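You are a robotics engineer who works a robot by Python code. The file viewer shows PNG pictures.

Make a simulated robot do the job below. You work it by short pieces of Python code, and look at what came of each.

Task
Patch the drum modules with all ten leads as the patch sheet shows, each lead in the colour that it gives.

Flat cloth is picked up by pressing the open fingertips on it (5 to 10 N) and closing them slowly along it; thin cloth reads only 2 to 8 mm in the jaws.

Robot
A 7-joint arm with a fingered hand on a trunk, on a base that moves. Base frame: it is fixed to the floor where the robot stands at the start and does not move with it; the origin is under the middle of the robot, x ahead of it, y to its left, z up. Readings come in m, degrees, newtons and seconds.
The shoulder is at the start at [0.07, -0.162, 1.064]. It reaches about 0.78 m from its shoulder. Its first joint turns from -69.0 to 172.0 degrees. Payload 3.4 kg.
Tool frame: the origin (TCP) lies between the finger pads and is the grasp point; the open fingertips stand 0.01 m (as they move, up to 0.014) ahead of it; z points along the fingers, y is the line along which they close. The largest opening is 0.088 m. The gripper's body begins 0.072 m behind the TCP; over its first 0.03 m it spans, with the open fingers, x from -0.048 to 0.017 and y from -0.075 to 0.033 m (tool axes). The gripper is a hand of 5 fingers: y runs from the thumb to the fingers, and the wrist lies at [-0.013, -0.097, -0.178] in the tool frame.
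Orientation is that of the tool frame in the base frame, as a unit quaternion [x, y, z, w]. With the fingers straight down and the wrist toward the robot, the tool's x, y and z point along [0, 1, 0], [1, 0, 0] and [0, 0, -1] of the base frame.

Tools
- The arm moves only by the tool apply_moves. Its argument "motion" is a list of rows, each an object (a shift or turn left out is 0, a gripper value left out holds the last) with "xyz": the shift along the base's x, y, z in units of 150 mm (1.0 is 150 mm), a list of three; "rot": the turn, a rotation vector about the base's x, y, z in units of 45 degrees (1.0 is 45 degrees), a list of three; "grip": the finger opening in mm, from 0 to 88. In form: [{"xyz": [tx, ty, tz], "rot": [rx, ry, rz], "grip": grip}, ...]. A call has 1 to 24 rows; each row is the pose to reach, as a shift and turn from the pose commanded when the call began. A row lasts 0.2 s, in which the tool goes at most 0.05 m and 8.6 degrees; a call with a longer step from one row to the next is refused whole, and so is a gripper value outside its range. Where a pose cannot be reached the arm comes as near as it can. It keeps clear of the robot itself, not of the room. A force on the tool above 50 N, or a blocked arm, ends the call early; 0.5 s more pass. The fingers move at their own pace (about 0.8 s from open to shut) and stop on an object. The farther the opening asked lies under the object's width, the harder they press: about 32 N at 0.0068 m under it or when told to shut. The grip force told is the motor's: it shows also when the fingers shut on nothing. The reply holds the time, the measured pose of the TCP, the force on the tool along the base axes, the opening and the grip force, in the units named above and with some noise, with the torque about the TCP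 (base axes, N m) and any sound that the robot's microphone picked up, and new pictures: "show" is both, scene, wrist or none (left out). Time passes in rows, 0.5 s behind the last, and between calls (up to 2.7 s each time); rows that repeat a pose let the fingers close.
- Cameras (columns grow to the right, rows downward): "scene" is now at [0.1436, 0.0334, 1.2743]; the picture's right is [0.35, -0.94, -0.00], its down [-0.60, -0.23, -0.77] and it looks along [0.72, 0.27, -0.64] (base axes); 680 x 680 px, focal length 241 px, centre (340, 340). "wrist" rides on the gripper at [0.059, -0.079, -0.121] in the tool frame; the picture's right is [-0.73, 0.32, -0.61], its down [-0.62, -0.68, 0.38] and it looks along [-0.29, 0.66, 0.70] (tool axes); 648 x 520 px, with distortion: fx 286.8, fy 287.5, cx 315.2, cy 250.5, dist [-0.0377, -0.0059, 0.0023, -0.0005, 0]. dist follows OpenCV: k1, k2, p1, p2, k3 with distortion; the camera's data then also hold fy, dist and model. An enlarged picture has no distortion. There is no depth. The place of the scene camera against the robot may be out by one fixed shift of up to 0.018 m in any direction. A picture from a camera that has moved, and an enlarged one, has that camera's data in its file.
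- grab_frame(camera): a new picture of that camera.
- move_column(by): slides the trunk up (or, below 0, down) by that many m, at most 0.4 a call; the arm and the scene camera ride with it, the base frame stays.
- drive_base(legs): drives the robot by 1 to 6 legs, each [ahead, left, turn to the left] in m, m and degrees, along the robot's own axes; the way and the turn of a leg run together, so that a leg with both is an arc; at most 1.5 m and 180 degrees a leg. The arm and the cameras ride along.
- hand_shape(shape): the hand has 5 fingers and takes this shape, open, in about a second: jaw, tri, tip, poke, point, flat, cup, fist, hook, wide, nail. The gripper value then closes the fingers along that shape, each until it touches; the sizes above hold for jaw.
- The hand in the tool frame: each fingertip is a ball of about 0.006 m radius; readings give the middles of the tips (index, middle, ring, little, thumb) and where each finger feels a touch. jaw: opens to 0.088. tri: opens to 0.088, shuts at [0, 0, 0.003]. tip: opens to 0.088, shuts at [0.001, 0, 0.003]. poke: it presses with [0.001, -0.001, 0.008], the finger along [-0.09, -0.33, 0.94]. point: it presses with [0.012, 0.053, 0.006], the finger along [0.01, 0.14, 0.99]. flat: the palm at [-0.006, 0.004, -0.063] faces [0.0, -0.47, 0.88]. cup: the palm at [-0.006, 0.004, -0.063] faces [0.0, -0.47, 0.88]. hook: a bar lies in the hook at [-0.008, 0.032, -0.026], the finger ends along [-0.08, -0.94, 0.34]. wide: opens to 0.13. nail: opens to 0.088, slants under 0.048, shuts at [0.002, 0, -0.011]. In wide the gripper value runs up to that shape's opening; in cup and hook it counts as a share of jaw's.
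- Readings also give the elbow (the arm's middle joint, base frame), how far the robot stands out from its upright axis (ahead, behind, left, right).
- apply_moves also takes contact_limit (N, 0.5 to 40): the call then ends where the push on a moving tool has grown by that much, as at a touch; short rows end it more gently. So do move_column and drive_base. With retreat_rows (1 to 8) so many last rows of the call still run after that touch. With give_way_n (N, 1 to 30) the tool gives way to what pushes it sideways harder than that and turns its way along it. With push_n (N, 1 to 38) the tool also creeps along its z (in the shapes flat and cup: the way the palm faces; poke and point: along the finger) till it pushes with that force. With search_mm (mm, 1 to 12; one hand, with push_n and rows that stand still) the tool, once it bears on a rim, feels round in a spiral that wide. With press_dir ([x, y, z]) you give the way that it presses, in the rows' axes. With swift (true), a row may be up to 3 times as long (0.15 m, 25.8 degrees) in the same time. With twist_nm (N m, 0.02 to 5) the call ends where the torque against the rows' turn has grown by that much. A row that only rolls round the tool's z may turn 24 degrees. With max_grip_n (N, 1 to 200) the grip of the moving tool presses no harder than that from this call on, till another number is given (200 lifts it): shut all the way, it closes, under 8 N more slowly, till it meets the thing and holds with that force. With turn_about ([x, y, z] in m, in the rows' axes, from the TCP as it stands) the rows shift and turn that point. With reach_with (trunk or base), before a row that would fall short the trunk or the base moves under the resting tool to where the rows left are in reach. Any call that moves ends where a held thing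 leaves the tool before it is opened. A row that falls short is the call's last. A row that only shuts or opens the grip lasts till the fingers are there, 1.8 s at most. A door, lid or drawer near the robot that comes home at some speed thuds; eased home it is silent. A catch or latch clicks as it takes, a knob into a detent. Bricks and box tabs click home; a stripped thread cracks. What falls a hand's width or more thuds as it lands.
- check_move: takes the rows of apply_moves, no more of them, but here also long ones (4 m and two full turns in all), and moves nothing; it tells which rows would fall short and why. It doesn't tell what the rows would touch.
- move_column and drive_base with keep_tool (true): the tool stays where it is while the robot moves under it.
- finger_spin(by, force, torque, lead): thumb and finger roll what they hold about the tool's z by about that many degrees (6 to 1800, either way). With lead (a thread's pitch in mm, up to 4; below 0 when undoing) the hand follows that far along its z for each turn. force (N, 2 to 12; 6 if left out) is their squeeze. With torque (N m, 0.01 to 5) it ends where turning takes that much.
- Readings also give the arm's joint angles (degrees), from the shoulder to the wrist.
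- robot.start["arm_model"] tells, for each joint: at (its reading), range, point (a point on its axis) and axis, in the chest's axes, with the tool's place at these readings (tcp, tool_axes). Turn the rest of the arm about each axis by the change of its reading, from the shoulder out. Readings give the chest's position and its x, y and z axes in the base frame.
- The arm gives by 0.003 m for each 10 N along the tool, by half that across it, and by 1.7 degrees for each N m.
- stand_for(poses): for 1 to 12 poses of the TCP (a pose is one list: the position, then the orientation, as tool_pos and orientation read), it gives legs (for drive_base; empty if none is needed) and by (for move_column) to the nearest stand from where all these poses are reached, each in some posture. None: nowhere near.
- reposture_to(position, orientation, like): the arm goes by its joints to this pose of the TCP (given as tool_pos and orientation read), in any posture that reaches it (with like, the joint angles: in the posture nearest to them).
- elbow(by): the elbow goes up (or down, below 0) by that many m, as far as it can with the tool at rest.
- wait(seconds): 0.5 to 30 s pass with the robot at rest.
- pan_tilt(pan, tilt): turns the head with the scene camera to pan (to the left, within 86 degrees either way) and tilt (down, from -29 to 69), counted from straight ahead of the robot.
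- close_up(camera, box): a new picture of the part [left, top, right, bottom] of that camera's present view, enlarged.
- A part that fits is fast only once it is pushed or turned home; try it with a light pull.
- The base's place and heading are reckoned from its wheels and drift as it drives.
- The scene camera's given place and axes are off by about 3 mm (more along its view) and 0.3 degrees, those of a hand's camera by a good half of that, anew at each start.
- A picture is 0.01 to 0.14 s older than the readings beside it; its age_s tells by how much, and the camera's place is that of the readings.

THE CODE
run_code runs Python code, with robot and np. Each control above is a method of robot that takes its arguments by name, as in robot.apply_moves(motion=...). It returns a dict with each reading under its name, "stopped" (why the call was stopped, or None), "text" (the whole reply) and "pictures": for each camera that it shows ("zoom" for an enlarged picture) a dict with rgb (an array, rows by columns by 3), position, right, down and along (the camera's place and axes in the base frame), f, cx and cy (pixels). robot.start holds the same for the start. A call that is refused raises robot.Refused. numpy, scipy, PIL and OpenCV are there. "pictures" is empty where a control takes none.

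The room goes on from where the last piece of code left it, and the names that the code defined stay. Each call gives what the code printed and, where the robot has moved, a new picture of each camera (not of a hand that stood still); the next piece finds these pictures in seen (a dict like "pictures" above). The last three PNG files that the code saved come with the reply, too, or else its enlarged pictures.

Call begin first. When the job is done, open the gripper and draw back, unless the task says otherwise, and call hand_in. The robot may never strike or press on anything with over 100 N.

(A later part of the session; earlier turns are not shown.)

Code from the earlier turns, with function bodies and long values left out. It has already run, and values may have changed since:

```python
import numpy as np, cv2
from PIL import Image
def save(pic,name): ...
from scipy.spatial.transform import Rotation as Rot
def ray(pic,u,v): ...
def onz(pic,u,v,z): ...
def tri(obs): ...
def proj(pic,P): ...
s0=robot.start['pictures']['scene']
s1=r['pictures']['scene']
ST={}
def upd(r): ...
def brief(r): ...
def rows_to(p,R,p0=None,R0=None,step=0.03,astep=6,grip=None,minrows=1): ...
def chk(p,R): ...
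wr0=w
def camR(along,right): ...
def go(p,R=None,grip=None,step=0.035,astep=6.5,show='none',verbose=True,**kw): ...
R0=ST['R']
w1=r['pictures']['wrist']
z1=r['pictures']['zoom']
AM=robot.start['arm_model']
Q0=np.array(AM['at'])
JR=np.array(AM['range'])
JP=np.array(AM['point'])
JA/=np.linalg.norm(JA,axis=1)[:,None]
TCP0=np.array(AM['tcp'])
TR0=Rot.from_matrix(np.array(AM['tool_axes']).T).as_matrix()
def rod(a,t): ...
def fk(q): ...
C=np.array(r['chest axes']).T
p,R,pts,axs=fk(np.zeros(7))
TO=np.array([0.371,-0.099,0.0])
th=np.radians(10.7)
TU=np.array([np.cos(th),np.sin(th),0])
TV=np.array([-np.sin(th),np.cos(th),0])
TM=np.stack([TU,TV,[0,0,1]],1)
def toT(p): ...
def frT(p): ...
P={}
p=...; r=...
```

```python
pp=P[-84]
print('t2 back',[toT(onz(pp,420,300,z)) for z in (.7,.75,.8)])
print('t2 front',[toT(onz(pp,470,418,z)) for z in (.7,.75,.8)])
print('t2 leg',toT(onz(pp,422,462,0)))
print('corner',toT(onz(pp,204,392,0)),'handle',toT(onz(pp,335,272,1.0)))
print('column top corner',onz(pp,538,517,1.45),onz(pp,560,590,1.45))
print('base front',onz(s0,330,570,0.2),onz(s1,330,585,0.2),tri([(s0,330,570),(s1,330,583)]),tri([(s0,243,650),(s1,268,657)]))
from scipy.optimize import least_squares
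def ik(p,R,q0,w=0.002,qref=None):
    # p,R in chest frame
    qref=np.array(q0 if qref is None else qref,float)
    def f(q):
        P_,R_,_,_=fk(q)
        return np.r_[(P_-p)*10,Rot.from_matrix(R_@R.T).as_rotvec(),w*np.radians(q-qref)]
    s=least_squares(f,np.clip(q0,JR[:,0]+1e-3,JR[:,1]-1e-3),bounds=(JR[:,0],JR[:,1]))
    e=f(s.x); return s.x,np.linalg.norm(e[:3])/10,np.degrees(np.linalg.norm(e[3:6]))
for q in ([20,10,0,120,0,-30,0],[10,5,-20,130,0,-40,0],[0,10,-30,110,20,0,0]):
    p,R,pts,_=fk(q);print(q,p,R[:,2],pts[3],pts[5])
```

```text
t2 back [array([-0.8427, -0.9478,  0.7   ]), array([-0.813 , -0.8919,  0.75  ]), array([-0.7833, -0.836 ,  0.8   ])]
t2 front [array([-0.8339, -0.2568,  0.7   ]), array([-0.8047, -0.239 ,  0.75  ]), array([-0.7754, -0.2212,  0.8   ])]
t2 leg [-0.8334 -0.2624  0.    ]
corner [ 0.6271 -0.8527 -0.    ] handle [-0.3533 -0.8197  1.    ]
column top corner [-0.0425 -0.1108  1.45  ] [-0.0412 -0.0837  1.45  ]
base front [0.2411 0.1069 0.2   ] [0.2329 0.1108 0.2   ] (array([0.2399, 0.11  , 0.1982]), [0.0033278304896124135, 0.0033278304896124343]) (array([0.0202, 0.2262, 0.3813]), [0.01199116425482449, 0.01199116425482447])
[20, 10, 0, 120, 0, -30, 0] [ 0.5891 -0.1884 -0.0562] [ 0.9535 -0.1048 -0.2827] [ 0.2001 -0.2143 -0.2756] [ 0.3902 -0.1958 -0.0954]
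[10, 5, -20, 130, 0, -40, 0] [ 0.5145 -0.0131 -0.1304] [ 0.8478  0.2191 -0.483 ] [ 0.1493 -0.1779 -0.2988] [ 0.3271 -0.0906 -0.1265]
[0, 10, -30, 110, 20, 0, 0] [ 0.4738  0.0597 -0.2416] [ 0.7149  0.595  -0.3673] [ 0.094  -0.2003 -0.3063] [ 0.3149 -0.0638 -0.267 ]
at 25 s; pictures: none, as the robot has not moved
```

```python
def chest(r=None):
    r=r or ST['r']; return np.array(r['chest axes']).T,np.array(r['chest position'])
def fkw(q,r=None):
    C,c=chest(r); p,R,pts,_=fk(q); return C@p+c,Rot.from_matrix(C@R),pts@C.T+c
r=go([0.40,-0.15,1.34],R0)
qt=[5,12,-35,138,0,-45,0]
p,R,pts=fkw(qt); print(p,R.as_matrix(),pts)
for sh in ('tri','tip','nail'):
    r=upd(robot.hand_shape(shape=sh)); print(sh,r['fingertips'],r['grip_width'])
    for g in (20,8):
        r=upd(robot.apply_moves(motion=[{'grip':g}])); print(g,r['fingertips'],r['grip_width'])
```

```text
t 26.5 pos [0.3978, -0.1514, 1.3405] q [0.707, 0.708, 0.001, -0.001] F [0.8, 0.1, -0.1] T [0.0, 0.02, 0.01] grip 0.0876 0.0 stop None J [143.2, 54.6, -123.9, 140.0, 80.0, -69.6, 84.3]
  EXTRA ["joints allow a turn about the tool's z of: [90.0, -130.0]"]
[0.4272 0.0545 1.2411] [[-0.5564  0.391   0.7332]
 [ 0.8014  0.4855  0.3493]
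 [-0.2194  0.7819 -0.5834]] [[ 0.069  -0.0964  1.413 ]
 [ 0.069  -0.1629  1.413 ]
 [ 0.077  -0.1821  1.3227]
 [ 0.1191 -0.2109  1.1106]
 [ 0.1791 -0.1588  1.1489]
 [ 0.266  -0.0648  1.2719]
 [ 0.3111 -0.0334  1.2721]]
tri [[0.007, 0.0488, 0.0021], [-0.0062, 0.0498, 0.0034], [-0.0206, -0.0065, -0.0417], [-0.0306, -0.0067, -0.0468], [-0.0001, -0.0499, 0.0019]] 0.0863
20 [[0.0066, 0.016, 0.0034], [-0.0066, 0.0159, 0.0037], [-0.0211, -0.0059, -0.0463], [-0.0308, -0.0069, -0.0524], [0.0001, -0.0175, 0.0025]] 0.0201
8 [[0.0064, 0.0078, 0.0016], [-0.0077, 0.0062, 0.0009], [-0.021, -0.0053, -0.0479], [-0.0298, -0.0068, -0.0536], [0.0011, -0.0033, -0.0007]] 0.0086
tip [[0.0006, 0.0485, 0.0016], [-0.0076, -0.0031, -0.0395], [-0.02, -0.0056, -0.0476], [-0.0297, -0.0075, -0.0517], [0.0002, -0.0491, 0.002]] 0.0872
20 [[-0.0005, 0.0149, 0.0032], [-0.0076, -0.0031, -0.0395], [-0.02, -0.0056, -0.0476], [-0.0301, -0.0072, -0.0518], [-0.0002, -0.0164, 0.002]] 0.0188
8 [[0.0015, 0.0052, 0.002], [-0.0076, -0.003, -0.0414], [-0.0211, -0.0061, -0.0484], [-0.0298, -0.0072, -0.053], [-0.0004, -0.0038, 0.0015]] 0.0083
nail [[-0.0002, 0.0455, 0.0033], [-0.0064, -0.0033, -0.0396], [-0.0207, -0.0065, -0.0472], [-0.0312, -0.0067, -0.0515], [-0.0006, -0.0489, 0.0023]] 0.082
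20 [[0.0019, 0.0148, -0.0107], [-0.0073, -0.0042, -0.0396], [-0.0203, -0.0068, -0.046], [-0.03, -0.007, -0.0525], [0.0014, -0.0162, -0.0108]] 0.0207
8 [[0.0026, 0.0096, -0.0113], [-0.0073, -0.0032, -0.0401], [-0.0203, -0.0068, -0.046], [-0.03, -0.007, -0.0525], [0.0023, -0.0097, -0.0118]] 0.0078
at 39 s; pictures: scene, wrist
```

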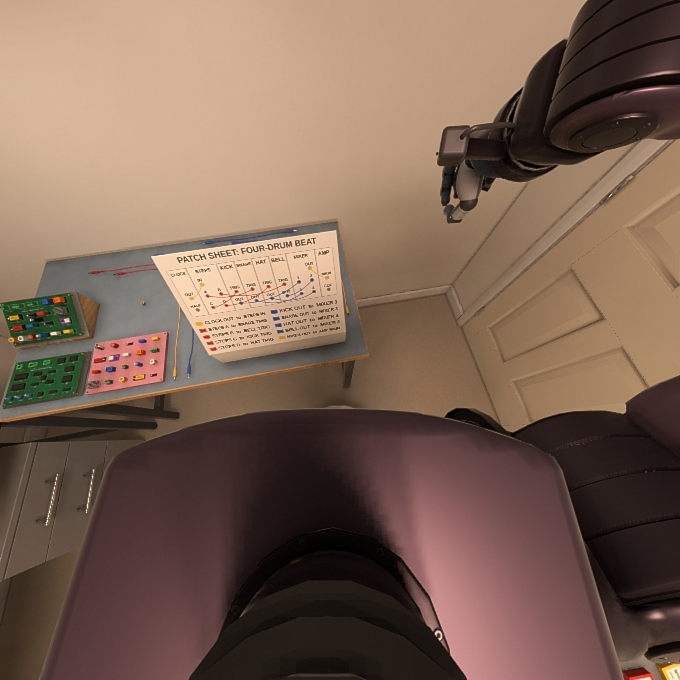

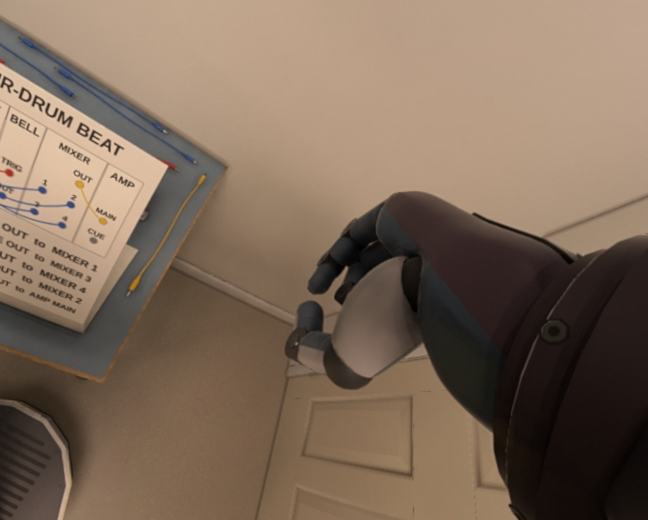

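```python
r=upd(robot.hand_shape(shape='tip'))
r=upd(robot.apply_moves(motion=[{'grip':14}]))
qt=[25,10,-45,135,0,-45,0]
p,R,pts=fkw(qt); print(p,R.as_matrix(),pts,toT(p))
r=upd(robot.reposture_to(position=p.tolist(),orientation=R.as_quat().tolist(),like=qt)); brief(r); print(r['stands out'],r['elbow'])
def look(p):
    C,c=chest(); d=C.T@(np.array(p)-(c+C@np.array([0.05,0,0.27])))
    pan=np.degrees(np.arctan2(d[1],d[0])); tilt=np.degrees(np.arctan2(-d[2],np.hypot(d[0],d[1])))
    r=upd(robot.pan_tilt(pan=float(np.clip(pan,-86,86)),tilt=float(np.clip(tilt,-29,60)))); return r['pictures']['scene']
def zoom(cam,pic,P,half,name=None):
    u,v=proj(pic,P)[0]; H,W=pic['rgb'].shape[:2]
    hx=half; hy=half*H/W
    u=np.clip(u,hx,W-hx); v=np.clip(v,hy,H-hy)
    z=robot.close_up(camera=cam,box=[int(round(u-hx)),int(round(v-hy)),int(round(u+hx)),int(round(v+hy))])['pictures']['zoom']
    if name: save(z,name)
    return z
s=look(ST['p']); zoom('scene',s,ST['p']+ST['R'].apply([0,0,-0.04]),80,'a.png');
```

```text
[0.4345 0.1179 1.334 ] [[-0.5887  0.084   0.804 ]
 [ 0.6966  0.5572  0.4519]
 [-0.4101  0.8261 -0.3865]] [[ 0.069  -0.0962  1.413 ]
 [ 0.069  -0.1627  1.413 ]
 [ 0.1076 -0.1788  1.3303]
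 [ 0.2175 -0.1963  1.1427]
 [ 0.2562 -0.1345  1.1923]
 [ 0.2909 -0.0253  1.328 ]
 [ 0.3289  0.013   1.3383]] [0.1027 0.2013 1.334 ]
t 44.5 pos [0.436, 0.1172, 1.3338] q [0.246, 0.795, 0.403, 0.381] F [-0.5, -0.4, -0.6] T [0.0, 0.0, -0.01] grip 0.0154 0.0 stop None J [79.9, 27.1, -100.9, 135.2, -31.4, -66.1, 75.2]
[0.449, 0.261, 0.261, 0.343] [0.3508, -0.2761, 1.3567]
at 46 s; pictures: scene, wrist, a.png
```

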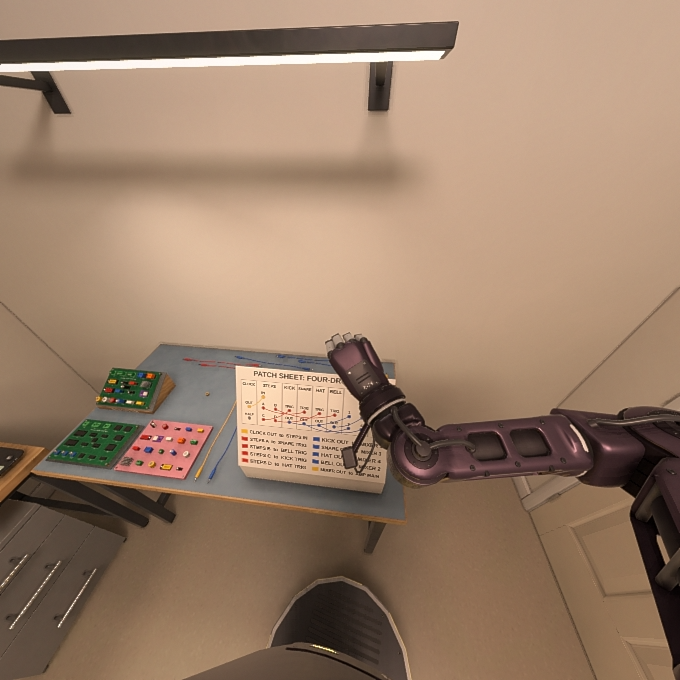

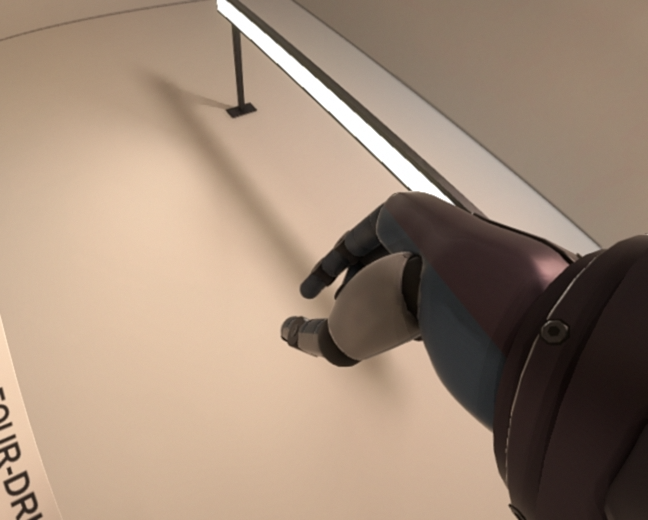

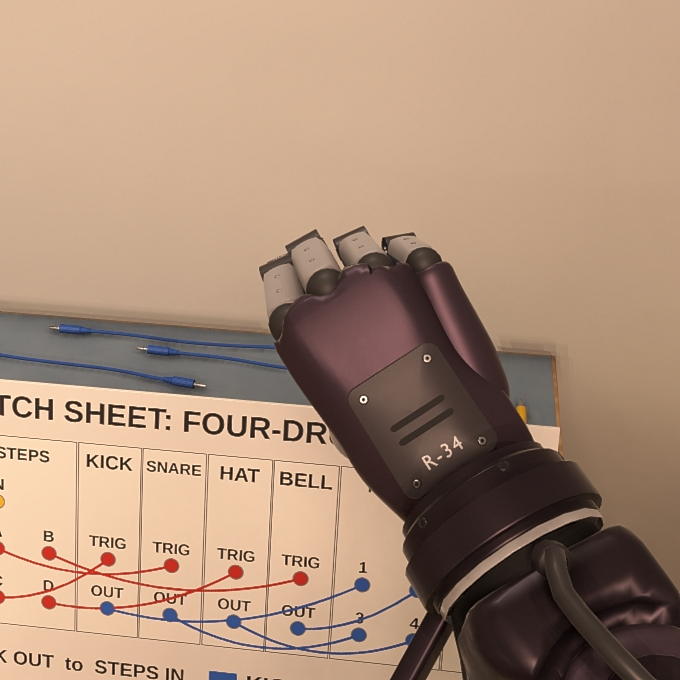

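```python
q=np.array(ST['r']['joint angles']); 
HV=[]
for dq in (75,):
    q2=q.copy(); q2[6]+=dq
    p,R,pts=fkw(q2); print(p,R.as_matrix(),toT(p))
    r=go(p,R)
    s=robot.grab_frame(camera='scene')['pictures']['scene']
    z=zoom('scene',s,ST['p']+ST['R'].apply([0,0,-0.04]),65)
    HV.append((z,ST['p'],ST['R']))
    im=z['rgb'].copy()
    for v,c in (([0.02,0,0],(255,0,0)),([0,0.02,0],(0,255,0)),([0,0,0.02],(0,0,255))):
        a,b=proj(z,[ST['p'],ST['p']+ST['R'].apply(v)]).astype(int); cv2.line(im,tuple(a.tolist()),tuple(b.tolist()),c,1)
    Image.fromarray(im).save('a.png')
    print('view dir in tool',ST['R'].inv().apply(ST['p']-z['position']))
```

```text
[0.4093 0.1385 1.3557] [[-0.5541  0.7848  0.2777]
 [ 0.3481 -0.0846  0.9336]
 [ 0.7562  0.614  -0.2264]] [0.0818 0.2262 1.3557]
t 48.9 pos [0.4088, 0.1402, 1.3557] q [0.433, 0.65, 0.597, -0.182] F [0.5, -0.9, 0.0] T [0.05, 0.02, 0.03] grip 0.0154 0.0 stop None J [57.1, 26.5, -78.9, 135.0, -26.7, -55.4, 127.3]
  EXTRA ["joints allow a turn about the tool's z of: [30.0, -50.0]"]
view dir in tool [-0.3101  0.0304  0.2389]
at 49 s; pictures: scene, wrist, a.png
```

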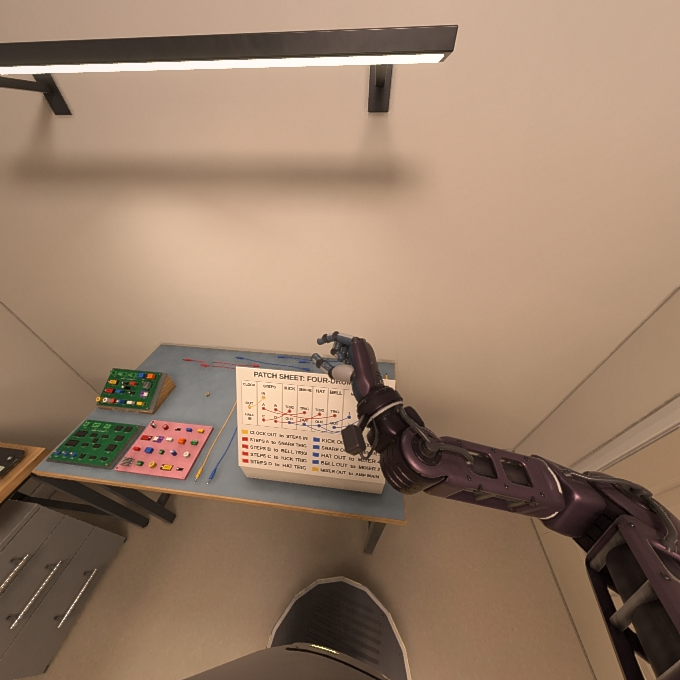

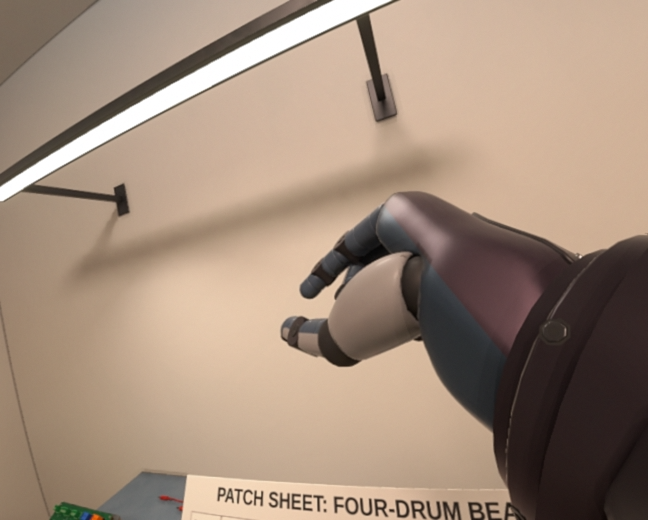

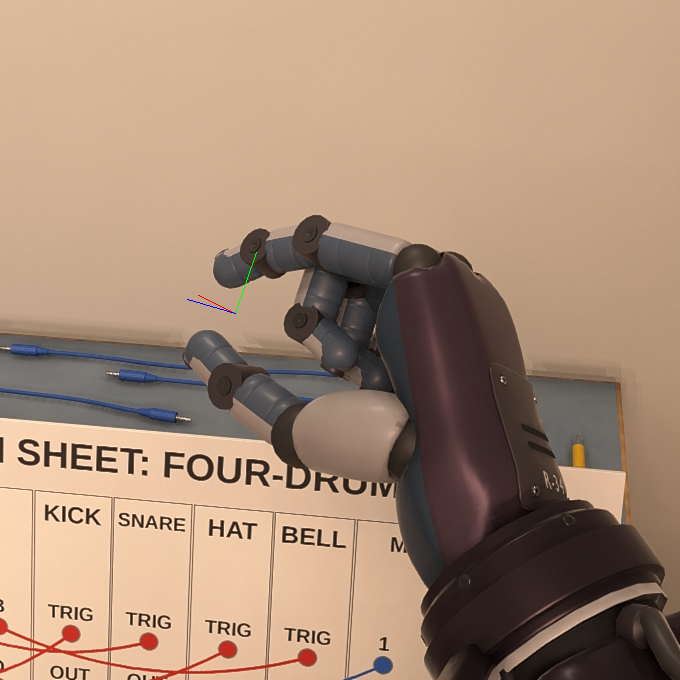

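```python
def basepose(r=None):
    r=r or ST['r']; x,y,h=r['robot x, y, heading']; return toT([x,y,0])[:2],h-np.degrees(th)
def drive_to(u,v,hd=None,**kw):
    (u0,v0),h0=basepose(); hd=h0 if hd is None else hd
    d=np.array([u-u0,v-v0]); c,s=np.cos(np.radians(h0)),np.sin(np.radians(h0))
    legs=[]
    if np.linalg.norm(d)>0.003: legs.append([float(c*d[0]+s*d[1]),float(-s*d[0]+c*d[1]),0])
    if abs(hd-h0)>0.3: legs.append([0,0,float(hd-h0)])
    r=upd(robot.drive_base(legs=legs,**kw)); brief(r); print('base',basepose(),r['stands out']); return r
print(ST['r']['elbow'],ST['r']['stands out'])
r=drive_to(*basepose()[0],90)
r=drive_to(-0.33,-0.40)
r=upd(robot.pan_tilt(pan=-45,tilt=45))
```

```text
[0.3194, -0.2718, 1.2615] [0.44, 0.261, 0.261, 0.34]
t 53.4 pos [-0.193, 0.385, 1.3561] q [-0.203, 0.755, 0.256, -0.569] F [-0.5, 0.8, 0.2] T [-0.02, 0.0, -0.02] grip 0.0154 0.0 stop None J [57.2, 26.5, -78.8, 135.0, -26.5, -55.4, 127.3]
base (array([-0.3485,  0.1662]), np.float64(86.89999999999999)) [0.441, 0.261, 0.261, 0.34]
t 56.9 pos [-0.0662, -0.1628, 1.3563] q [-0.198, 0.756, 0.258, -0.568] F [-0.9, 0.1, 0.2] T [0.0, -0.02, -0.02] grip 0.0154 0.1 stop None J [57.2, 26.5, -78.8, 135.0, -26.5, -55.4, 127.3]
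base (array([-0.3288, -0.399 ]), np.float64(86.2)) [0.442, 0.261, 0.261, 0.34]
at 59 s; pictures: scene, wrist
```

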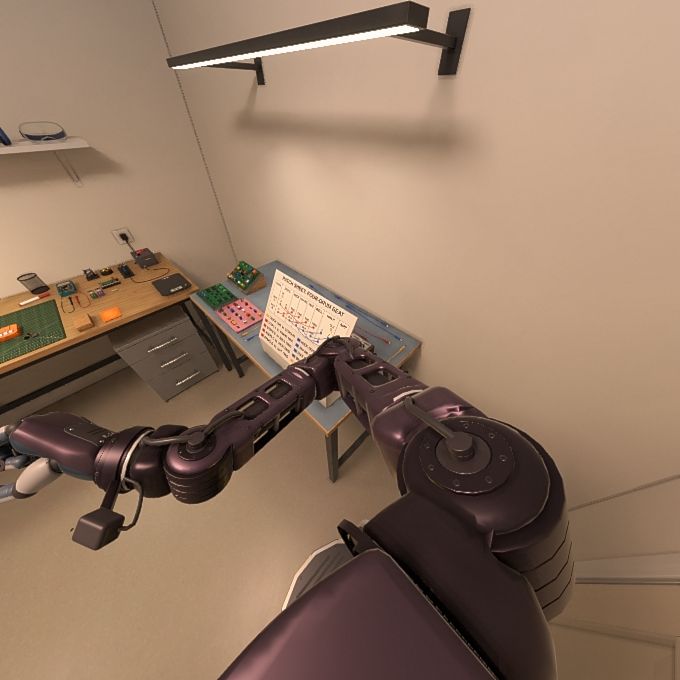

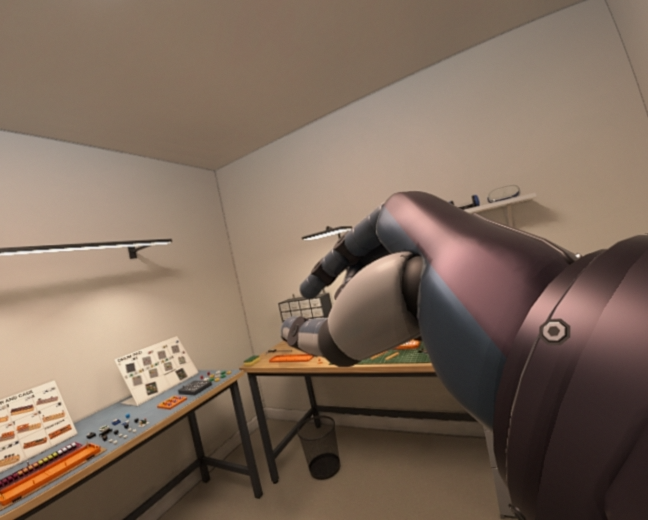

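```python
r=drive_to(*basepose()[0],110)
r=drive_to(0.26,-0.40)
s=look(frT([0.35,0.3,0.82]))
```

```text
t 60.4 pos [-0.2041, -0.2701, 1.3557] q [-0.348, 0.7, 0.139, -0.608] F [-0.5, 0.8, -0.1] T [0.0, 0.02, -0.02] grip 0.0154 0.0 stop None J [57.2, 26.5, -78.8, 135.0, -26.5, -55.4, 127.3]
base (array([-0.3304, -0.4   ]), np.float64(109.6)) [0.44, 0.261, 0.261, 0.34]
t 64.3 pos [0.3858, -0.169, 1.3568] q [-0.346, 0.7, 0.14, -0.608] F [0.6, -0.2, -0.1] T [0.0, -0.02, -0.02] grip 0.0154 0.2 stop None J [57.2, 26.5, -78.8, 135.0, -26.5, -55.4, 127.3]
base (array([ 0.2674, -0.4085]), np.float64(109.39999999999999)) [0.44, 0.261, 0.261, 0.341]
at 66 s; pictures: scene, wrist
```

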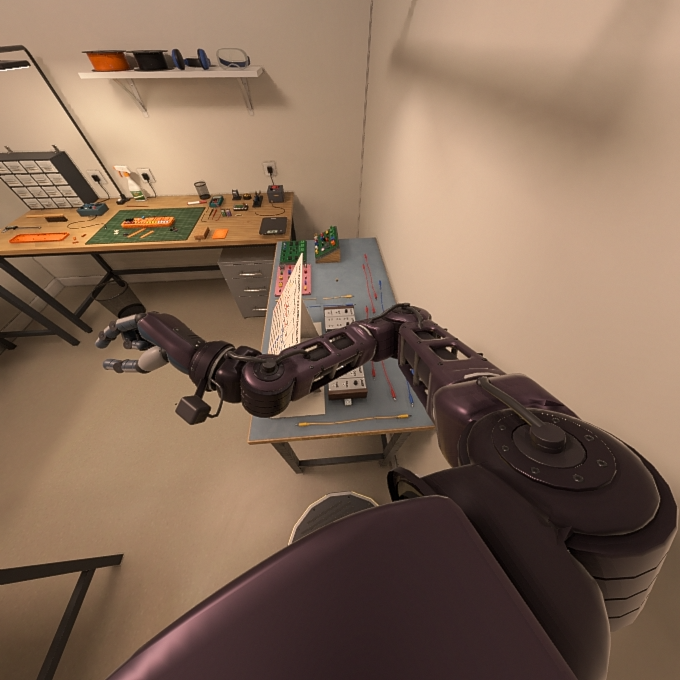

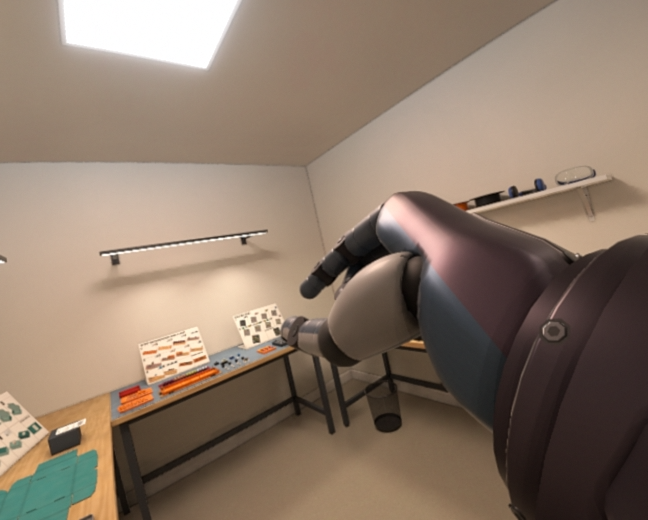

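```python
r=upd(robot.elbow(by=-0.2)); brief(r); print(r['elbow'],toT(r['elbow']))
s2=robot.grab_frame(camera='scene')['pictures']['scene']
za=zoom('scene',s2,frT([0.38,0.25,0.82]),80,'a.png')
zb=zoom('scene',s2,frT([0.38,0.7,0.80]),65,'b.png')
```

```text
t 67.0 pos [0.3859, -0.1698, 1.3567] q [-0.347, 0.701, 0.14, -0.607] F [-0.1, -0.2, -0.3] T [0.02, 0.0, 0.01] grip 0.0154 0.1 stop None J [16.9, 1.2, -37.8, 135.1, 8.7, -45.6, 56.9]
  EXTRA ['out of reach, approached as far as the arm can: row 1']
[0.7465, -0.2205, 1.1249] [ 0.3464 -0.1891  1.1249]
at 67 s; pictures: scene, wrist, a.png, b.png
```

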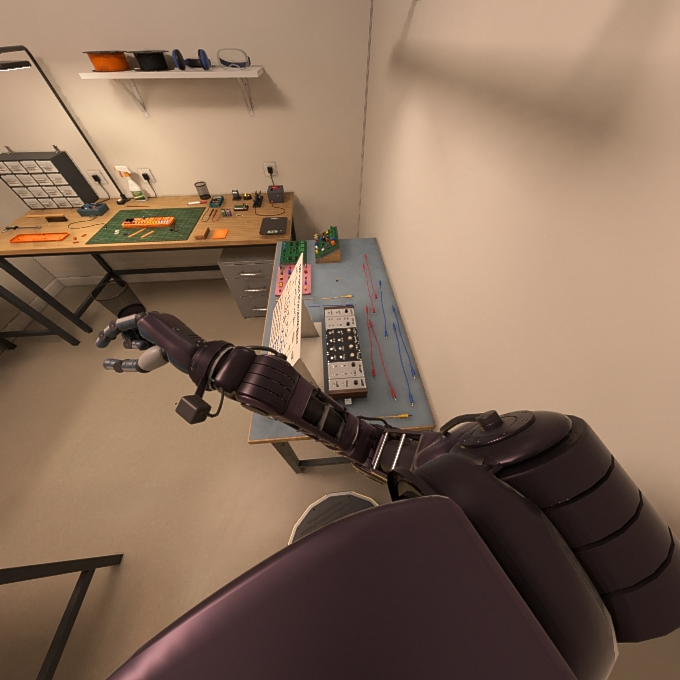

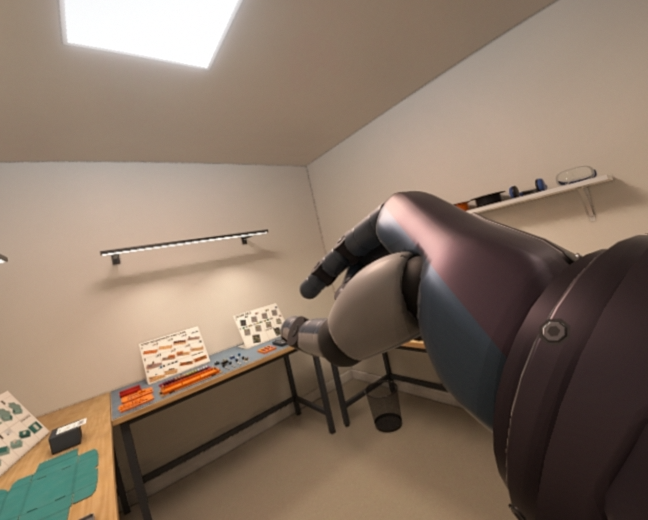

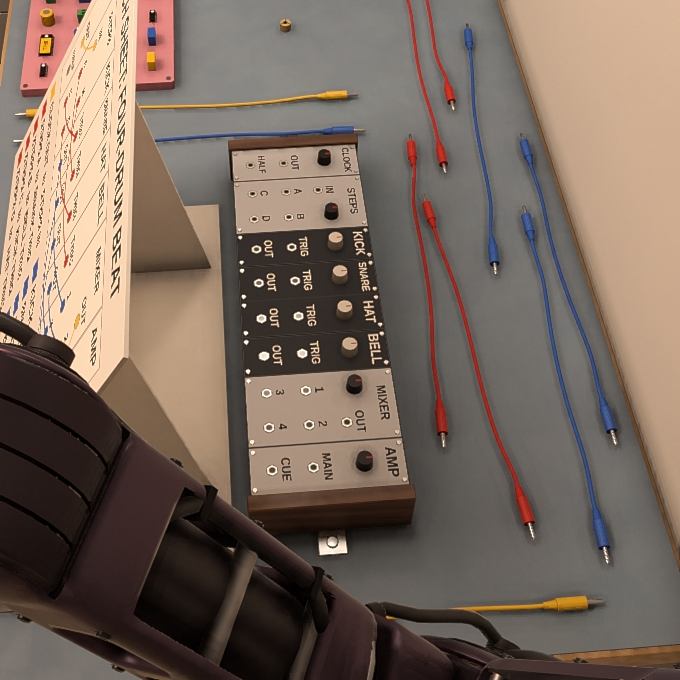

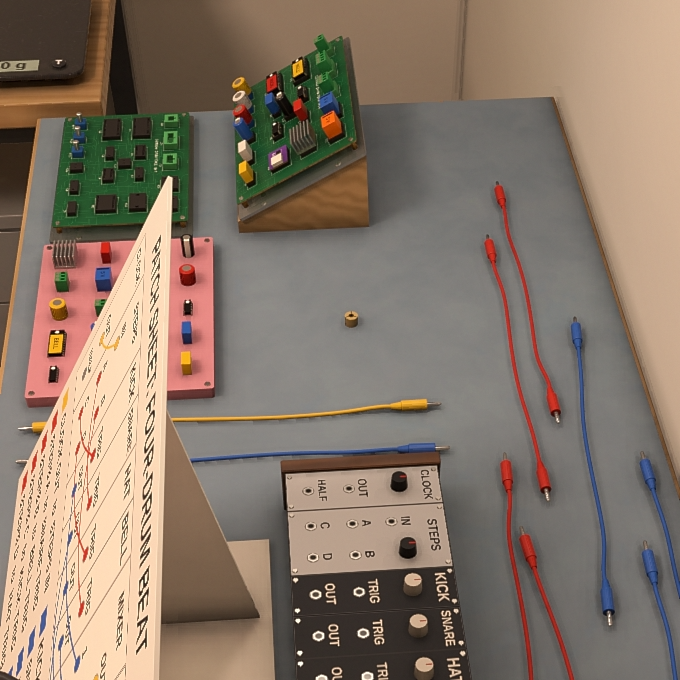

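```python
import time
for n,uv in [('FR',(249,441)),('BR',(434,428)),('BL',(376,238)),('FL',(277,242))]: print(n,toT(onz(s2,*uv,0.8)))
print('leg/crossbar',[toT(onz(s2,340,462,z)) for z in (0.1,0.15,0.2)],toT(onz(s2,298,472,0)))
for n,pic,a,b in [('R1 near',za,(532,540),(515,483)),('R1 far',za,(425,195),(433,227)),('R2 near',za,(444,447),(438,402)),('R2 far',za,(410,133),(412,165)),
  ('B1 near',za,(607,564),(595,507)),('B1 far',za,(525,205),(531,238)),('B2 near',za,(616,445),(602,398)),('B2 far',za,(522,133),(529,165)),
  ('B3 near',za,(496,275),(491,240)),('B3 far',za,(467,23),(469,50)),('R3 near',zb,(548,501),(541,463)),('R3 far',zb,(488,234),(493,266)),('R4 near',zb,(559,423),(549,387)),('R4 far',zb,(498,181),(503,208)),
  ('Y2 back',zb,(440,404),(390,405)),('B4 back',zb,(450,447),(400,448)),('Y1 back',za,(606,601),(543,605))]:
    A=toT(onz(pic,*a,0.8045));B=toT(onz(pic,*b,0.8045));print(n,A,B,np.linalg.norm(A-B))
for n,uv in [('HALF',(250,166)),('COUT',(283,163)),('IN',(318,189)),('A',(286,191)),('C',(252,194)),('B',(289,217)),('D',(254,219)),('KT',(292,247)),('KO',(256,249)),('BT',(302,353)),('BO',(264,356)),('1',(306,390)),('3',(267,393)),('MO',(347,422)),('2',(309,425)),('4',(269,427)),('MAIN',(313,467)),('CUE',(272,470)),('ampknob',(365,459))]:
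    print(n,toT(onz(za,*uv,0.845)))
```

```text
FR [ 0.0067 -0.0231  0.8   ]
BR [ 0.6063 -0.0695  0.8   ]
BL [0.6944 1.1081 0.8   ]
FL [0.0789 1.1513 0.8   ]
leg/crossbar [array([0.3045, 0.0077, 0.1   ]), array([ 0.3031, -0.0018,  0.15  ]), array([ 0.3017, -0.0113,  0.2   ])] [0.0535 0.0094 0.    ]
R1 near [0.505  0.0382 0.8045] [0.5052 0.0903 0.8045] 0.05217756015342437
R1 far [0.5024 0.4282 0.8045] [0.5007 0.3834 0.8045] 0.04485381305063874
R2 near [0.453  0.133  0.8045] [0.4582 0.1785 0.8045] 0.04578976348793687
R2 far [0.5064 0.5219 0.8045] [0.4981 0.4732 0.8045] 0.04937404011948607
B1 near [0.5595 0.0093 0.8045] [0.5659 0.059  0.8045] 0.05010536184196146
B1 far [0.603  0.3991 0.8045] [0.5964 0.3544 0.8045] 0.04522202659822145
B2 near [0.6031 0.113  0.8045] [0.6065 0.1611 0.8045] 0.048129659762978665
B2 far [0.6297 0.5039 0.8045] [0.6235 0.4549 0.8045] 0.04936842372080171
B3 near [0.5485 0.3129 0.8045] [0.5553 0.3577 0.8045] 0.0453415395757587
B3 far [0.6163 0.7002 0.8045] [0.6062 0.6503 0.8045] 0.05087288369324009
R3 near [0.5308 0.4559 0.8045] [0.5355 0.5026 0.8045] 0.046967777644717795
R3 far [0.5585 0.8472 0.8045] [0.5523 0.7919 0.8045] 0.055664705709151954
R4 near [0.5639 0.5511 0.8045] [0.5662 0.6008 0.8045] 0.04971512966870085
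R4 far [0.5895 0.9425 0.8045] [0.5842 0.8913 0.8045] 0.05147152813497757
Y2 back [0.4599 0.5924 0.8045] [0.4134 0.5978 0.8045] 0.04678709138315471
B4 back [0.4585 0.5346 0.8045] [0.4134 0.5399 0.8045] 0.04539481257764476
Y1 back [ 0.5487 -0.0201  0.8045] [ 0.4981 -0.016   0.8045] 0.05070882318002885
HALF [0.3212 0.4579 0.845 ]
COUT [0.3553 0.4572 0.845 ]
IN [0.3853 0.4161 0.845 ]
A [0.353 0.418 0.845]
C [0.3186 0.4189 0.845 ]
B [0.3511 0.3831 0.845 ]
D [0.3166 0.3855 0.845 ]
KT [0.3486 0.3447 0.845 ]
KO [0.314  0.3473 0.845 ]
BT [0.3401 0.2223 0.845 ]
BO [0.3062 0.224  0.845 ]
1 [0.3378 0.1837 0.845 ]
3 [0.304  0.1856 0.845 ]
MO [0.3675 0.1473 0.845 ]
2 [0.3352 0.1491 0.845 ]
4 [0.3014 0.1521 0.845 ]
MAIN [0.3325 0.1097 0.845 ]
CUE [0.2987 0.1119 0.845 ]
ampknob [0.3761 0.1108 0.845 ]
at 67 s; pictures: none, as the robot has not moved
```

```python
def setT(o,deg):
    global TO,th,TU,TV,TM,TRot
    TO=np.array([o[0],o[1],0.]); th=np.radians(deg)
    TU=np.array([np.cos(th),np.sin(th),0]);TV=np.array([-np.sin(th),np.cos(th),0]); TM=np.stack([TU,TV,[0,0,1]],1); TRot=Rot.from_matrix(TM)
setT(frT([0.004,-0.025,0]),10.7-4.1)
for n,uv in [('FR',(249,441)),('BR',(434,428)),('BL',(376,238)),('FL',(277,242))]: print(n,toT(onz(s2,*uv,0.8)))
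print(basepose(), 'cross',toT(onz(s2,340,465,.15)),'leg',toT(onz(s2,298,472,0)))
print('case',[toT(onz(za,*uv,0.845)) for uv in [(248,496),(415,484),(229,140),(362,137)]])
print('sheet',toT(onz(za,127,357,1.149)),toT(onz(zb,171,177,1.149)),'strut',toT(onz(za,211,268,.803)),'base',toT(onz(za,219,206,.803)))
# orientations in table frame
def R_pick(psi,theta,s=-1):
    a=np.array([np.cos(np.radians(psi)),np.sin(np.radians(psi)),0]); dn=np.array([0,0,-1.]); t=np.radians(theta)
    z=np.cos(t)*a+np.sin(t)*dn; x=s*(np.sin(t)*a-np.cos(t)*dn); y=np.cross(z,x)
    return Rot.from_matrix(np.stack([x,y,z],1))
def R_ins(az,theta):
    h=np.array([np.cos(np.radians(az)),np.sin(np.radians(az)),0]); dn=np.array([0,0,-1.]); t=np.radians(theta)
    z=np.cos(t)*dn+np.sin(t)*h; x=-np.sin(t)*dn+np.cos(t)*h; y=np.cross(z,x)
    return Rot.from_matrix(np.stack([x,y,z],1))
HAND=np.array([[0,.010,.002,.006],[.002,.02,-.008,.007],[.004,.028,-.024,.0075],[.006,.03,-.058,.009],[0,-.010,.002,.006],[.002,-.021,-.010,.007],[.004,-.028,-.035,.0085],[.005,-.027,-.052,.013],[.003,-.025,-.07,.013],
 [-.009,.022,-.02,.007],[-.008,.002,-.026,.007],[-.023,.02,-.025,.007],[-.022,0,-.033,.007],[-.037,.013,-.035,.007],[-.033,-.002,-.04,.007],[-.037,.02,-.065,.012],[-.035,-.005,-.08,.014],[-.015,.022,-.065,.014],[.006,0,-.08,.014],
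 [-.013,-.043,-.106,.037],[-.013,-.07,-.142,.037],[-.013,-.097,-.178,.045],[.062,-.086,-.128,.023]])
def boxd(p,lo,hi):
    d=np.maximum(np.maximum(np.array(lo)-p,p-np.array(hi)),0); return np.linalg.norm(d,axis=-1)
ENV={'wall':([0.62,-2,0],[2,3,3]),'table':([0,0,0],[0.62,1.19,0.8]),'case':([0.255,0.115,0.8],[0.40,0.53,0.846]),'sheet':([0.05,0.07,0.8],[0.212,0.50,1.15]),'lamp':([0.3,0,1.69],[0.62,1.3,1.9])}
def armspheres(pts):
    S=[]
    for a,b,r0,r1 in ((pts[1],pts[3],.06,.05),(pts[3],pts[5],.05,.042)):
        for t in np.linspace(0,1,6): S.append([*(a+(b-a)*t),r0+(r1-r0)*t])
    return np.array(S)
def clear(S):
    return {k:round(float((boxd(S[:,:3],*b)-S[:,3]).min()),3) for k,b in ENV.items()}
def handsph(p,R): return np.c_[R.apply(HAND[:,:3])+p,HAND[:,3]]
def sols(pT,RT,stand,n=10,seed=0):
    u,v,h,zc=stand; C=Rot.from_euler('z',h,degrees=True).as_matrix(); c=np.array([u,v,zc])
    p=C.T@(np.array(pT)-c); R=C.T@RT.as_matrix(); out=[]
    for j3 in np.linspace(-110,40,n):
      for j5 in (0,70):
        q0=np.array([50,30,j3,70,j5,-30,30.])
        q,e,ea=ik(p,R,q0,w=0.004)
        if e<0.001 and ea<0.5:
            pts=fk(q)[2]@C.T+c; cl=clear(armspheres(pts)); out.append((q,pts[3],min(cl.values()),float(np.min(np.minimum(q-JR[:,0],JR[:,1]-q)))))
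    return out
t0=time.time()
poses={'insFar':([0.315,0.50,0.87],R_ins(180,38)),'insMid':([0.28,0.33,0.87],R_ins(180,38)),'insNear':([0.315,0.15,0.87],R_ins(180,38)),
 'pickFar':([0.48,0.56,0.806],R_pick(55,38)),'pickNear':([0.5,0.28,0.806],R_pick(50,38)),'vertNear':([0.55,0.1,0.806],R_pick(-90,90)),'vertMid':([0.5,0.45,0.806],R_pick(-90,90))}
for k,(p,R) in poses.items():
    print(k,clear(handsph(np.array(p),R)))
    for zc in (1.12,1.3):
        S=sols(p,R,(0.25,-0.23,125,zc),n=4)
        for s in sorted(S,key=lambda s:-min(s[2]*300,s[3]))[:1]: print('   ',zc,len(S),s[0].round(),s[1],s[2],round(s[3]))
print(time.time()-t0)
```

```text
FR [0.0026 0.0021 0.8   ]
BR [ 0.6039 -0.0013  0.8   ]
BL [0.6076 1.1795 0.8   ]
FL [-0.0094  1.1787  0.8   ]
(array([ 0.2902, -0.3636]), np.float64(113.5)) cross [0.2956 0.0297 0.15  ] leg [0.047  0.0379 0.    ]
case [array([0.2635, 0.1359, 0.845 ]), array([0.3995, 0.1365, 0.845 ]), array([0.2615, 0.5438, 0.845 ]), array([0.4014, 0.5379, 0.845 ])]
sheet [0.208  0.0729 1.149 ] [0.2055 0.4922 1.149 ] strut [0.2368 0.4069 0.803 ] base [0.247  0.4895 0.803 ]
insFar {'wall': 0.14, 'table': 0.062, 'case': 0.016, 'sheet': 0.096, 'lamp': 0.643}
    1.12 8 [ 26.  58.  -7.  67.  75. -50.  26.] [0.4984 0.1491 0.9843] 0.072 31
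insMid {'wall': 0.175, 'table': 0.062, 'case': 0.016, 'sheet': 0.061, 'lamp': 0.643}
    1.12 8 [-12.  43.  26. 119.  51. -65.  52.] [0.5328 0.03   0.9029] 0.037 16
    1.3 8 [ -9.  22.  23.  92.  50. -47.  18.] [ 0.4535 -0.0234  1.0168] 0.114 34
insNear {'wall': 0.14, 'table': 0.062, 'case': 0.016, 'sheet': 0.096, 'lamp': 0.643}
    1.3 8 [-39.   4.  31. 119.  54. -44.   9.] [ 0.4724 -0.2029  1.0465] 0.098 25
pickFar {'wall': 0.091, 'table': -0.001, 'case': 0.019, 'sheet': 0.209, 'lamp': 0.719}
    1.12 8 [ 21.  54.  -3.  54.  54. -26. -68.] [0.4951 0.1362 0.9612] 0.073 52
pickNear {'wall': 0.086, 'table': -0.001, 'case': 0.036, 'sheet': 0.224, 'lamp': 0.719}
    1.12 8 [-45.  27.  41. 126.  20. -40. -35.] [ 0.5709 -0.133   0.9177] -0.001 18
    1.3 8 [-31.  20.  25.  89.   2.  -9. -33.] [ 0.5111 -0.1175  1.0429] 0.059 35
vertNear {'wall': 0.031, 'table': -0.002, 'case': 0.086, 'sheet': 0.196, 'lamp': 0.661}
    1.12 2 [  -3.  113.  -67.  142.   44.  -69. -172.] [0.5735 0.1006 1.2168] -0.004 0
    1.3 8 [ 16. -19.  93. 110. -37. -60.  38.] [ 0.2356 -0.0574  1.0098] 0.071 4
vertMid {'wall': 0.081, 'table': -0.002, 'case': 0.05, 'sheet': 0.146, 'lamp': 0.661}
    1.12 8 [ 56.  20.  61.  51. -73. -81.  66.] [0.3114 0.1914 0.9761] 0.049 0
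65.74285459518433
at 67 s; pictures: none, as the robot has not moved
```

```python
def ikf(p,R,q0,it=60,qref=None,kn=0.0):
    q=np.array(q0,float)
    for _ in range(it):
        P_,R_,pts,ax=fk(q)
        e=np.r_[p-P_,0.3*Rot.from_matrix(R@R_.T).as_rotvec()]
        J=np.vstack([np.cross(ax,P_-pts).T,0.3*ax.T])
        free=np.ones(7,bool)
        for k in range(3):
            Jf=J*free; Jp=Jf.T@np.linalg.inv(Jf@Jf.T+1e-5*np.eye(6)); dq=Jp@e
            if kn: dq+=kn*(np.eye(7)-Jp@Jf)@(np.radians(qref-q)*free)
            bad=((q<=JR[:,0]+1e-6)&(dq<0))|((q>=JR[:,1]-1e-6)&(dq>0))
            if not (bad&free).any(): break
            free&=~bad
        dq=np.degrees(dq*free); m=np.abs(dq).max()
        if m>15: dq*=15/m
        q=np.clip(q+dq,JR[:,0],JR[:,1])
        if m<0.02: break
    P_,R_,_,_=fk(q)
    return q,np.linalg.norm(p-P_),np.degrees(Rot.from_matrix(R@R_.T).magnitude())
ENV['case']=([0.26,0.133,0.8],[0.402,0.545,0.846]); ENV['wall']=([0.615,-2,0],[2,3,3])
def pT(): return toT(ST['p'])
def RT(): return TRot.inv()*ST['R']
def status(pr=True):
    q=ST['r']['joint angles']; _,_,pts=fkw(q); pts=np.array([toT(x) for x in pts])
    a=clear(armspheres(pts)); h=clear(handsph(pT(),RT()))
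    if pr: print('TCP',pT(),'elbow',pts[3],'J',np.round(q),'\n   arm',a,'hand',h)
    return a,h
def simpath(p,R,n=10,q=None,p0=None,R0=None,pr=True):
    C,c=chest(); q=np.array(ST['r']['joint angles']) if q is None else q
    p0=pT() if p0 is None else p0; R0=RT() if R0 is None else R0
    rv=(R*R0.inv()).as_rotvec(); worst={}; wh={}; emax=0
    for i in range(1,n+1):
        pi=p0+(np.array(p)-p0)*i/n; Ri=Rot.from_rotvec(rv*i/n)*R0
        q,e,ea=ikf(C.T@(frT(pi)-c),C.T@(TRot*Ri).as_matrix(),q); emax=max(emax,e)
        pts=np.array([toT(x) for x in fk(q)[2]@C.T+c])
        for k,v in clear(armspheres(pts)).items(): worst[k]=min(worst.get(k,9),v)
        for k,v in clear(handsph(pi,Ri)).items(): wh[k]=min(wh.get(k,9),v)
    if pr: print('sim: turn',round(np.degrees(np.linalg.norm(rv))),'q',q.round(),'err',round(emax,4),'elbow',pts[3],'\n   arm',worst,'hand',wh)
    return q,worst,wh,emax
def goT(p,R=None,chunk=5,minclr=0.015,step=0.03,astep=6,grip=None,quiet=False,**kw):
    R=RT() if R is None else R
    for it in range(30):
        rows=rows_to(frT(p),TRot*R,step=step,astep=astep,grip=grip); last=len(rows)<=chunk
        r=upd(robot.apply_moves(motion=rows[:chunk],**kw))
        a,h=status(False)
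        if r['stopped'] or 'out of reach' in r['text'] or min(a.values())<minclr:
            print('HALT');brief(r);status(); raise RuntimeError('halt')
        if last: break
    if not quiet: status()
    return r
Rs=R_ins(170,38)
status()
q,*_=simpath([0.33,0.12,1.30],Rs)
q,*_=simpath([0.35,0.15,1.08],Rs,q=q,p0=np.array([0.33,0.12,1.30]),R0=Rs)
chk(frT([0.33,0.12,1.30]),TRot*Rs);
```

```text
TCP [ 0.0009 -0.0474  1.3567] elbow [ 0.3551 -0.1408  1.1239] J [ 17.   1. -38. 135.   9. -46.  57.] 
   arm {'wall': 0.146, 'table': 0.303, 'case': 0.34, 'sheet': 0.166, 'lamp': 0.306} hand {'wall': 0.373, 'table': 0.49, 'case': 0.489, 'sheet': 0.194, 'lamp': 0.343}
sim: turn 63 q [ 72.  89. -66. 142.  53. -61. 110.] err 0.0354 elbow [ 0.6777 -0.0836  1.4136] 
   arm {'wall': -0.052, 'table': 0.299, 'case': 0.324, 'sheet': 0.172, 'lamp': 0.216} hand {'wall': 0.139, 'table': 0.492, 'case': 0.446, 'sheet': 0.159, 'lamp': 0.213}
sim: turn 0 q [ 45.  78. -85. 119.  -2. -36. 139.] err 0.0 elbow [ 0.6542 -0.0596  1.3497] 
   arm {'wall': -0.052, 'table': 0.37, 'case': 0.341, 'sheet': 0.207, 'lamp': 0.236} hand {'wall': 0.119, 'table': 0.272, 'case': 0.226, 'sheet': 0.122, 'lamp': 0.235}
would fall short: row 1, 2, 3, 4, 5 (row 1: joint 4 at its end (1 is at the shoulder); short by 0.013 m and 2.0 degrees; another posture of the arm reaches the last pose; with reach_with the robot looks for a place from which the rows are in reach)
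fingertips at the last pose, as now bent (base frame): [[0.692, 0.048, 1.297], [0.723, 0.03, 1.327], [0.738, 0.026, 1.323], [0.748, 0.025, 1.322], [0.691, 0.021, 1.298]]
at 67 s; pictures: scene, wrist
```

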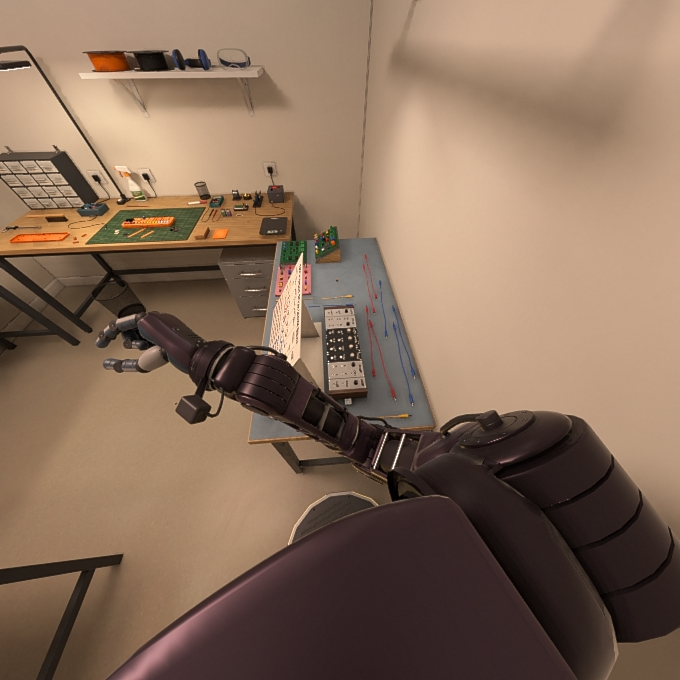

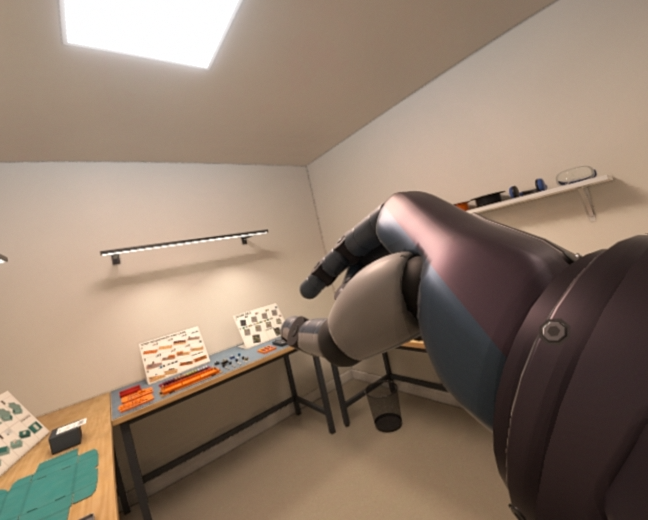

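```python
def ikT(p,R,q0,**k):
    C,c=chest(); return ikf(C.T@(frT(p)-c),C.T@(TRot*R).as_matrix(),q0,**k)
def fkT(q):
    p,R,pts=fkw(q); return toT(p),TRot.inv()*R,np.array([toT(x) for x in pts])
def jpath(qs,n=12):
    out=[]
    for a,b in zip(qs[:-1],qs[1:]):
        for t in np.linspace(0,1,n+1)[1:]: out.append(np.array(a)+(np.array(b)-np.array(a))*t)
    return out
def jclear(path):
    wa={};wh={}
    for q in path:
        p,R,pts=fkT(q)
        for k,v in clear(armspheres(pts)).items(): wa[k]=min(wa.get(k,9),v)
        for k,v in clear(handsph(p,R)).items(): wh[k]=min(wh.get(k,9),v)
    return wa,wh
qc=np.array(ST['r']['joint angles'])
qg,e,ea=ikT([0.35,0.2,1.05],Rs,[0,15,10,90,40,-50,20]); print(qg,e,fkT(qg)[2][3])
qm=np.array([15,8,10,128,20,-40,45.]); print(fkT(qm)[0])
path=jpath([qc,qm,qg],4); print(jclear(path))
for q in path:
    p,R,pts=fkT(q); goT(p,R,chunk=3,quiet=True); print(q.round(),np.round(ST['r']['joint angles']),status(False)[0])
status()
```

```text
[  0.8606  18.0249  17.1592 103.5932  34.0258 -60.5167  32.7718] 1.2679642118289973e-10 [ 0.4919 -0.1685  1.1226]
[0.2445 0.2084 1.3621]
({'wall': 0.073, 'table': 0.298, 'case': 0.301, 'sheet': 0.139, 'lamp': 0.306}, {'wall': 0.119, 'table': 0.242, 'case': 0.196, 'sheet': 0.073, 'lamp': 0.286})
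[ 16.   3. -26. 133.  12. -44.  54.] [ 22.  12. -34. 133.   1. -42.  72.] {'wall': 0.145, 'table': 0.303, 'case': 0.322, 'sheet': 0.143, 'lamp': 0.303}
[ 16.   5. -14. 132.  14. -43.  51.] [ 20.  18. -24. 132.   1. -41.  75.] {'wall': 0.129, 'table': 0.306, 'case': 0.323, 'sheet': 0.145, 'lamp': 0.303}
[ 15.   6.  -2. 130.  17. -41.  48.] [ 18.  22. -13. 130.   1. -38.  76.] {'wall': 0.096, 'table': 0.308, 'case': 0.329, 'sheet': 0.156, 'lamp': 0.304}
[ 15.   8.  10. 128.  20. -40.  45.] [ 14.  26.  -3. 128.  -0. -36.  79.] {'wall': 0.069, 'table': 0.314, 'case': 0.343, 'sheet': 0.183, 'lamp': 0.303}
[ 11.  11.  12. 122.  24. -45.  42.] [ 10.  32.  -4. 123.   5. -39.  79.] {'wall': 0.033, 'table': 0.325, 'case': 0.36, 'sheet': 0.173, 'lamp': 0.303}
HALT
t 75.8 pos [0.6302, 0.1447, 1.1965] q [-0.02, 0.882, 0.192, -0.43] F [-1.1, 0.0, 0.1] T [-0.02, 0.03, 0.04] grip 0.0154 0.0 stop None J [5.9, 38.2, -6.1, 115.9, 12.8, -39.7, 78.5]
  EXTRA ["joints allow a turn about the tool's z of: [40.0, -320.0]", 'the forearm leant on something, up to 19 N']
TCP [0.2797 0.2369 1.1965] elbow [ 0.5587 -0.111   1.1744] J [  6.  38.  -6. 116.  13. -40.  78.] 
   arm {'wall': 0.006, 'table': 0.341, 'case': 0.356, 'sheet': 0.167, 'lamp': 0.302} hand {'wall': 0.176, 'table': 0.386, 'case': 0.34, 'sheet': 0.07, 'lamp': 0.383}
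Traceback (most recent call last):
  File "code19", line 23, in <module>
    p,R,pts=fkT(q); goT(p,R,chunk=3,quiet=True); print(q.round(),np.round(ST['r']['joint angles']),status(False)[0])
                    ~~~^^^^^^^^^^^^^^^^^^^^^^^^
  File "code18", line 48, in goT
    print('HALT');brief(r);status(); raise RuntimeError('halt')
                                     ^^^^^^^^^^^^^^^^^^^^^^^^^^
RuntimeError: halt
at 76 s; pictures: scene, wrist
```

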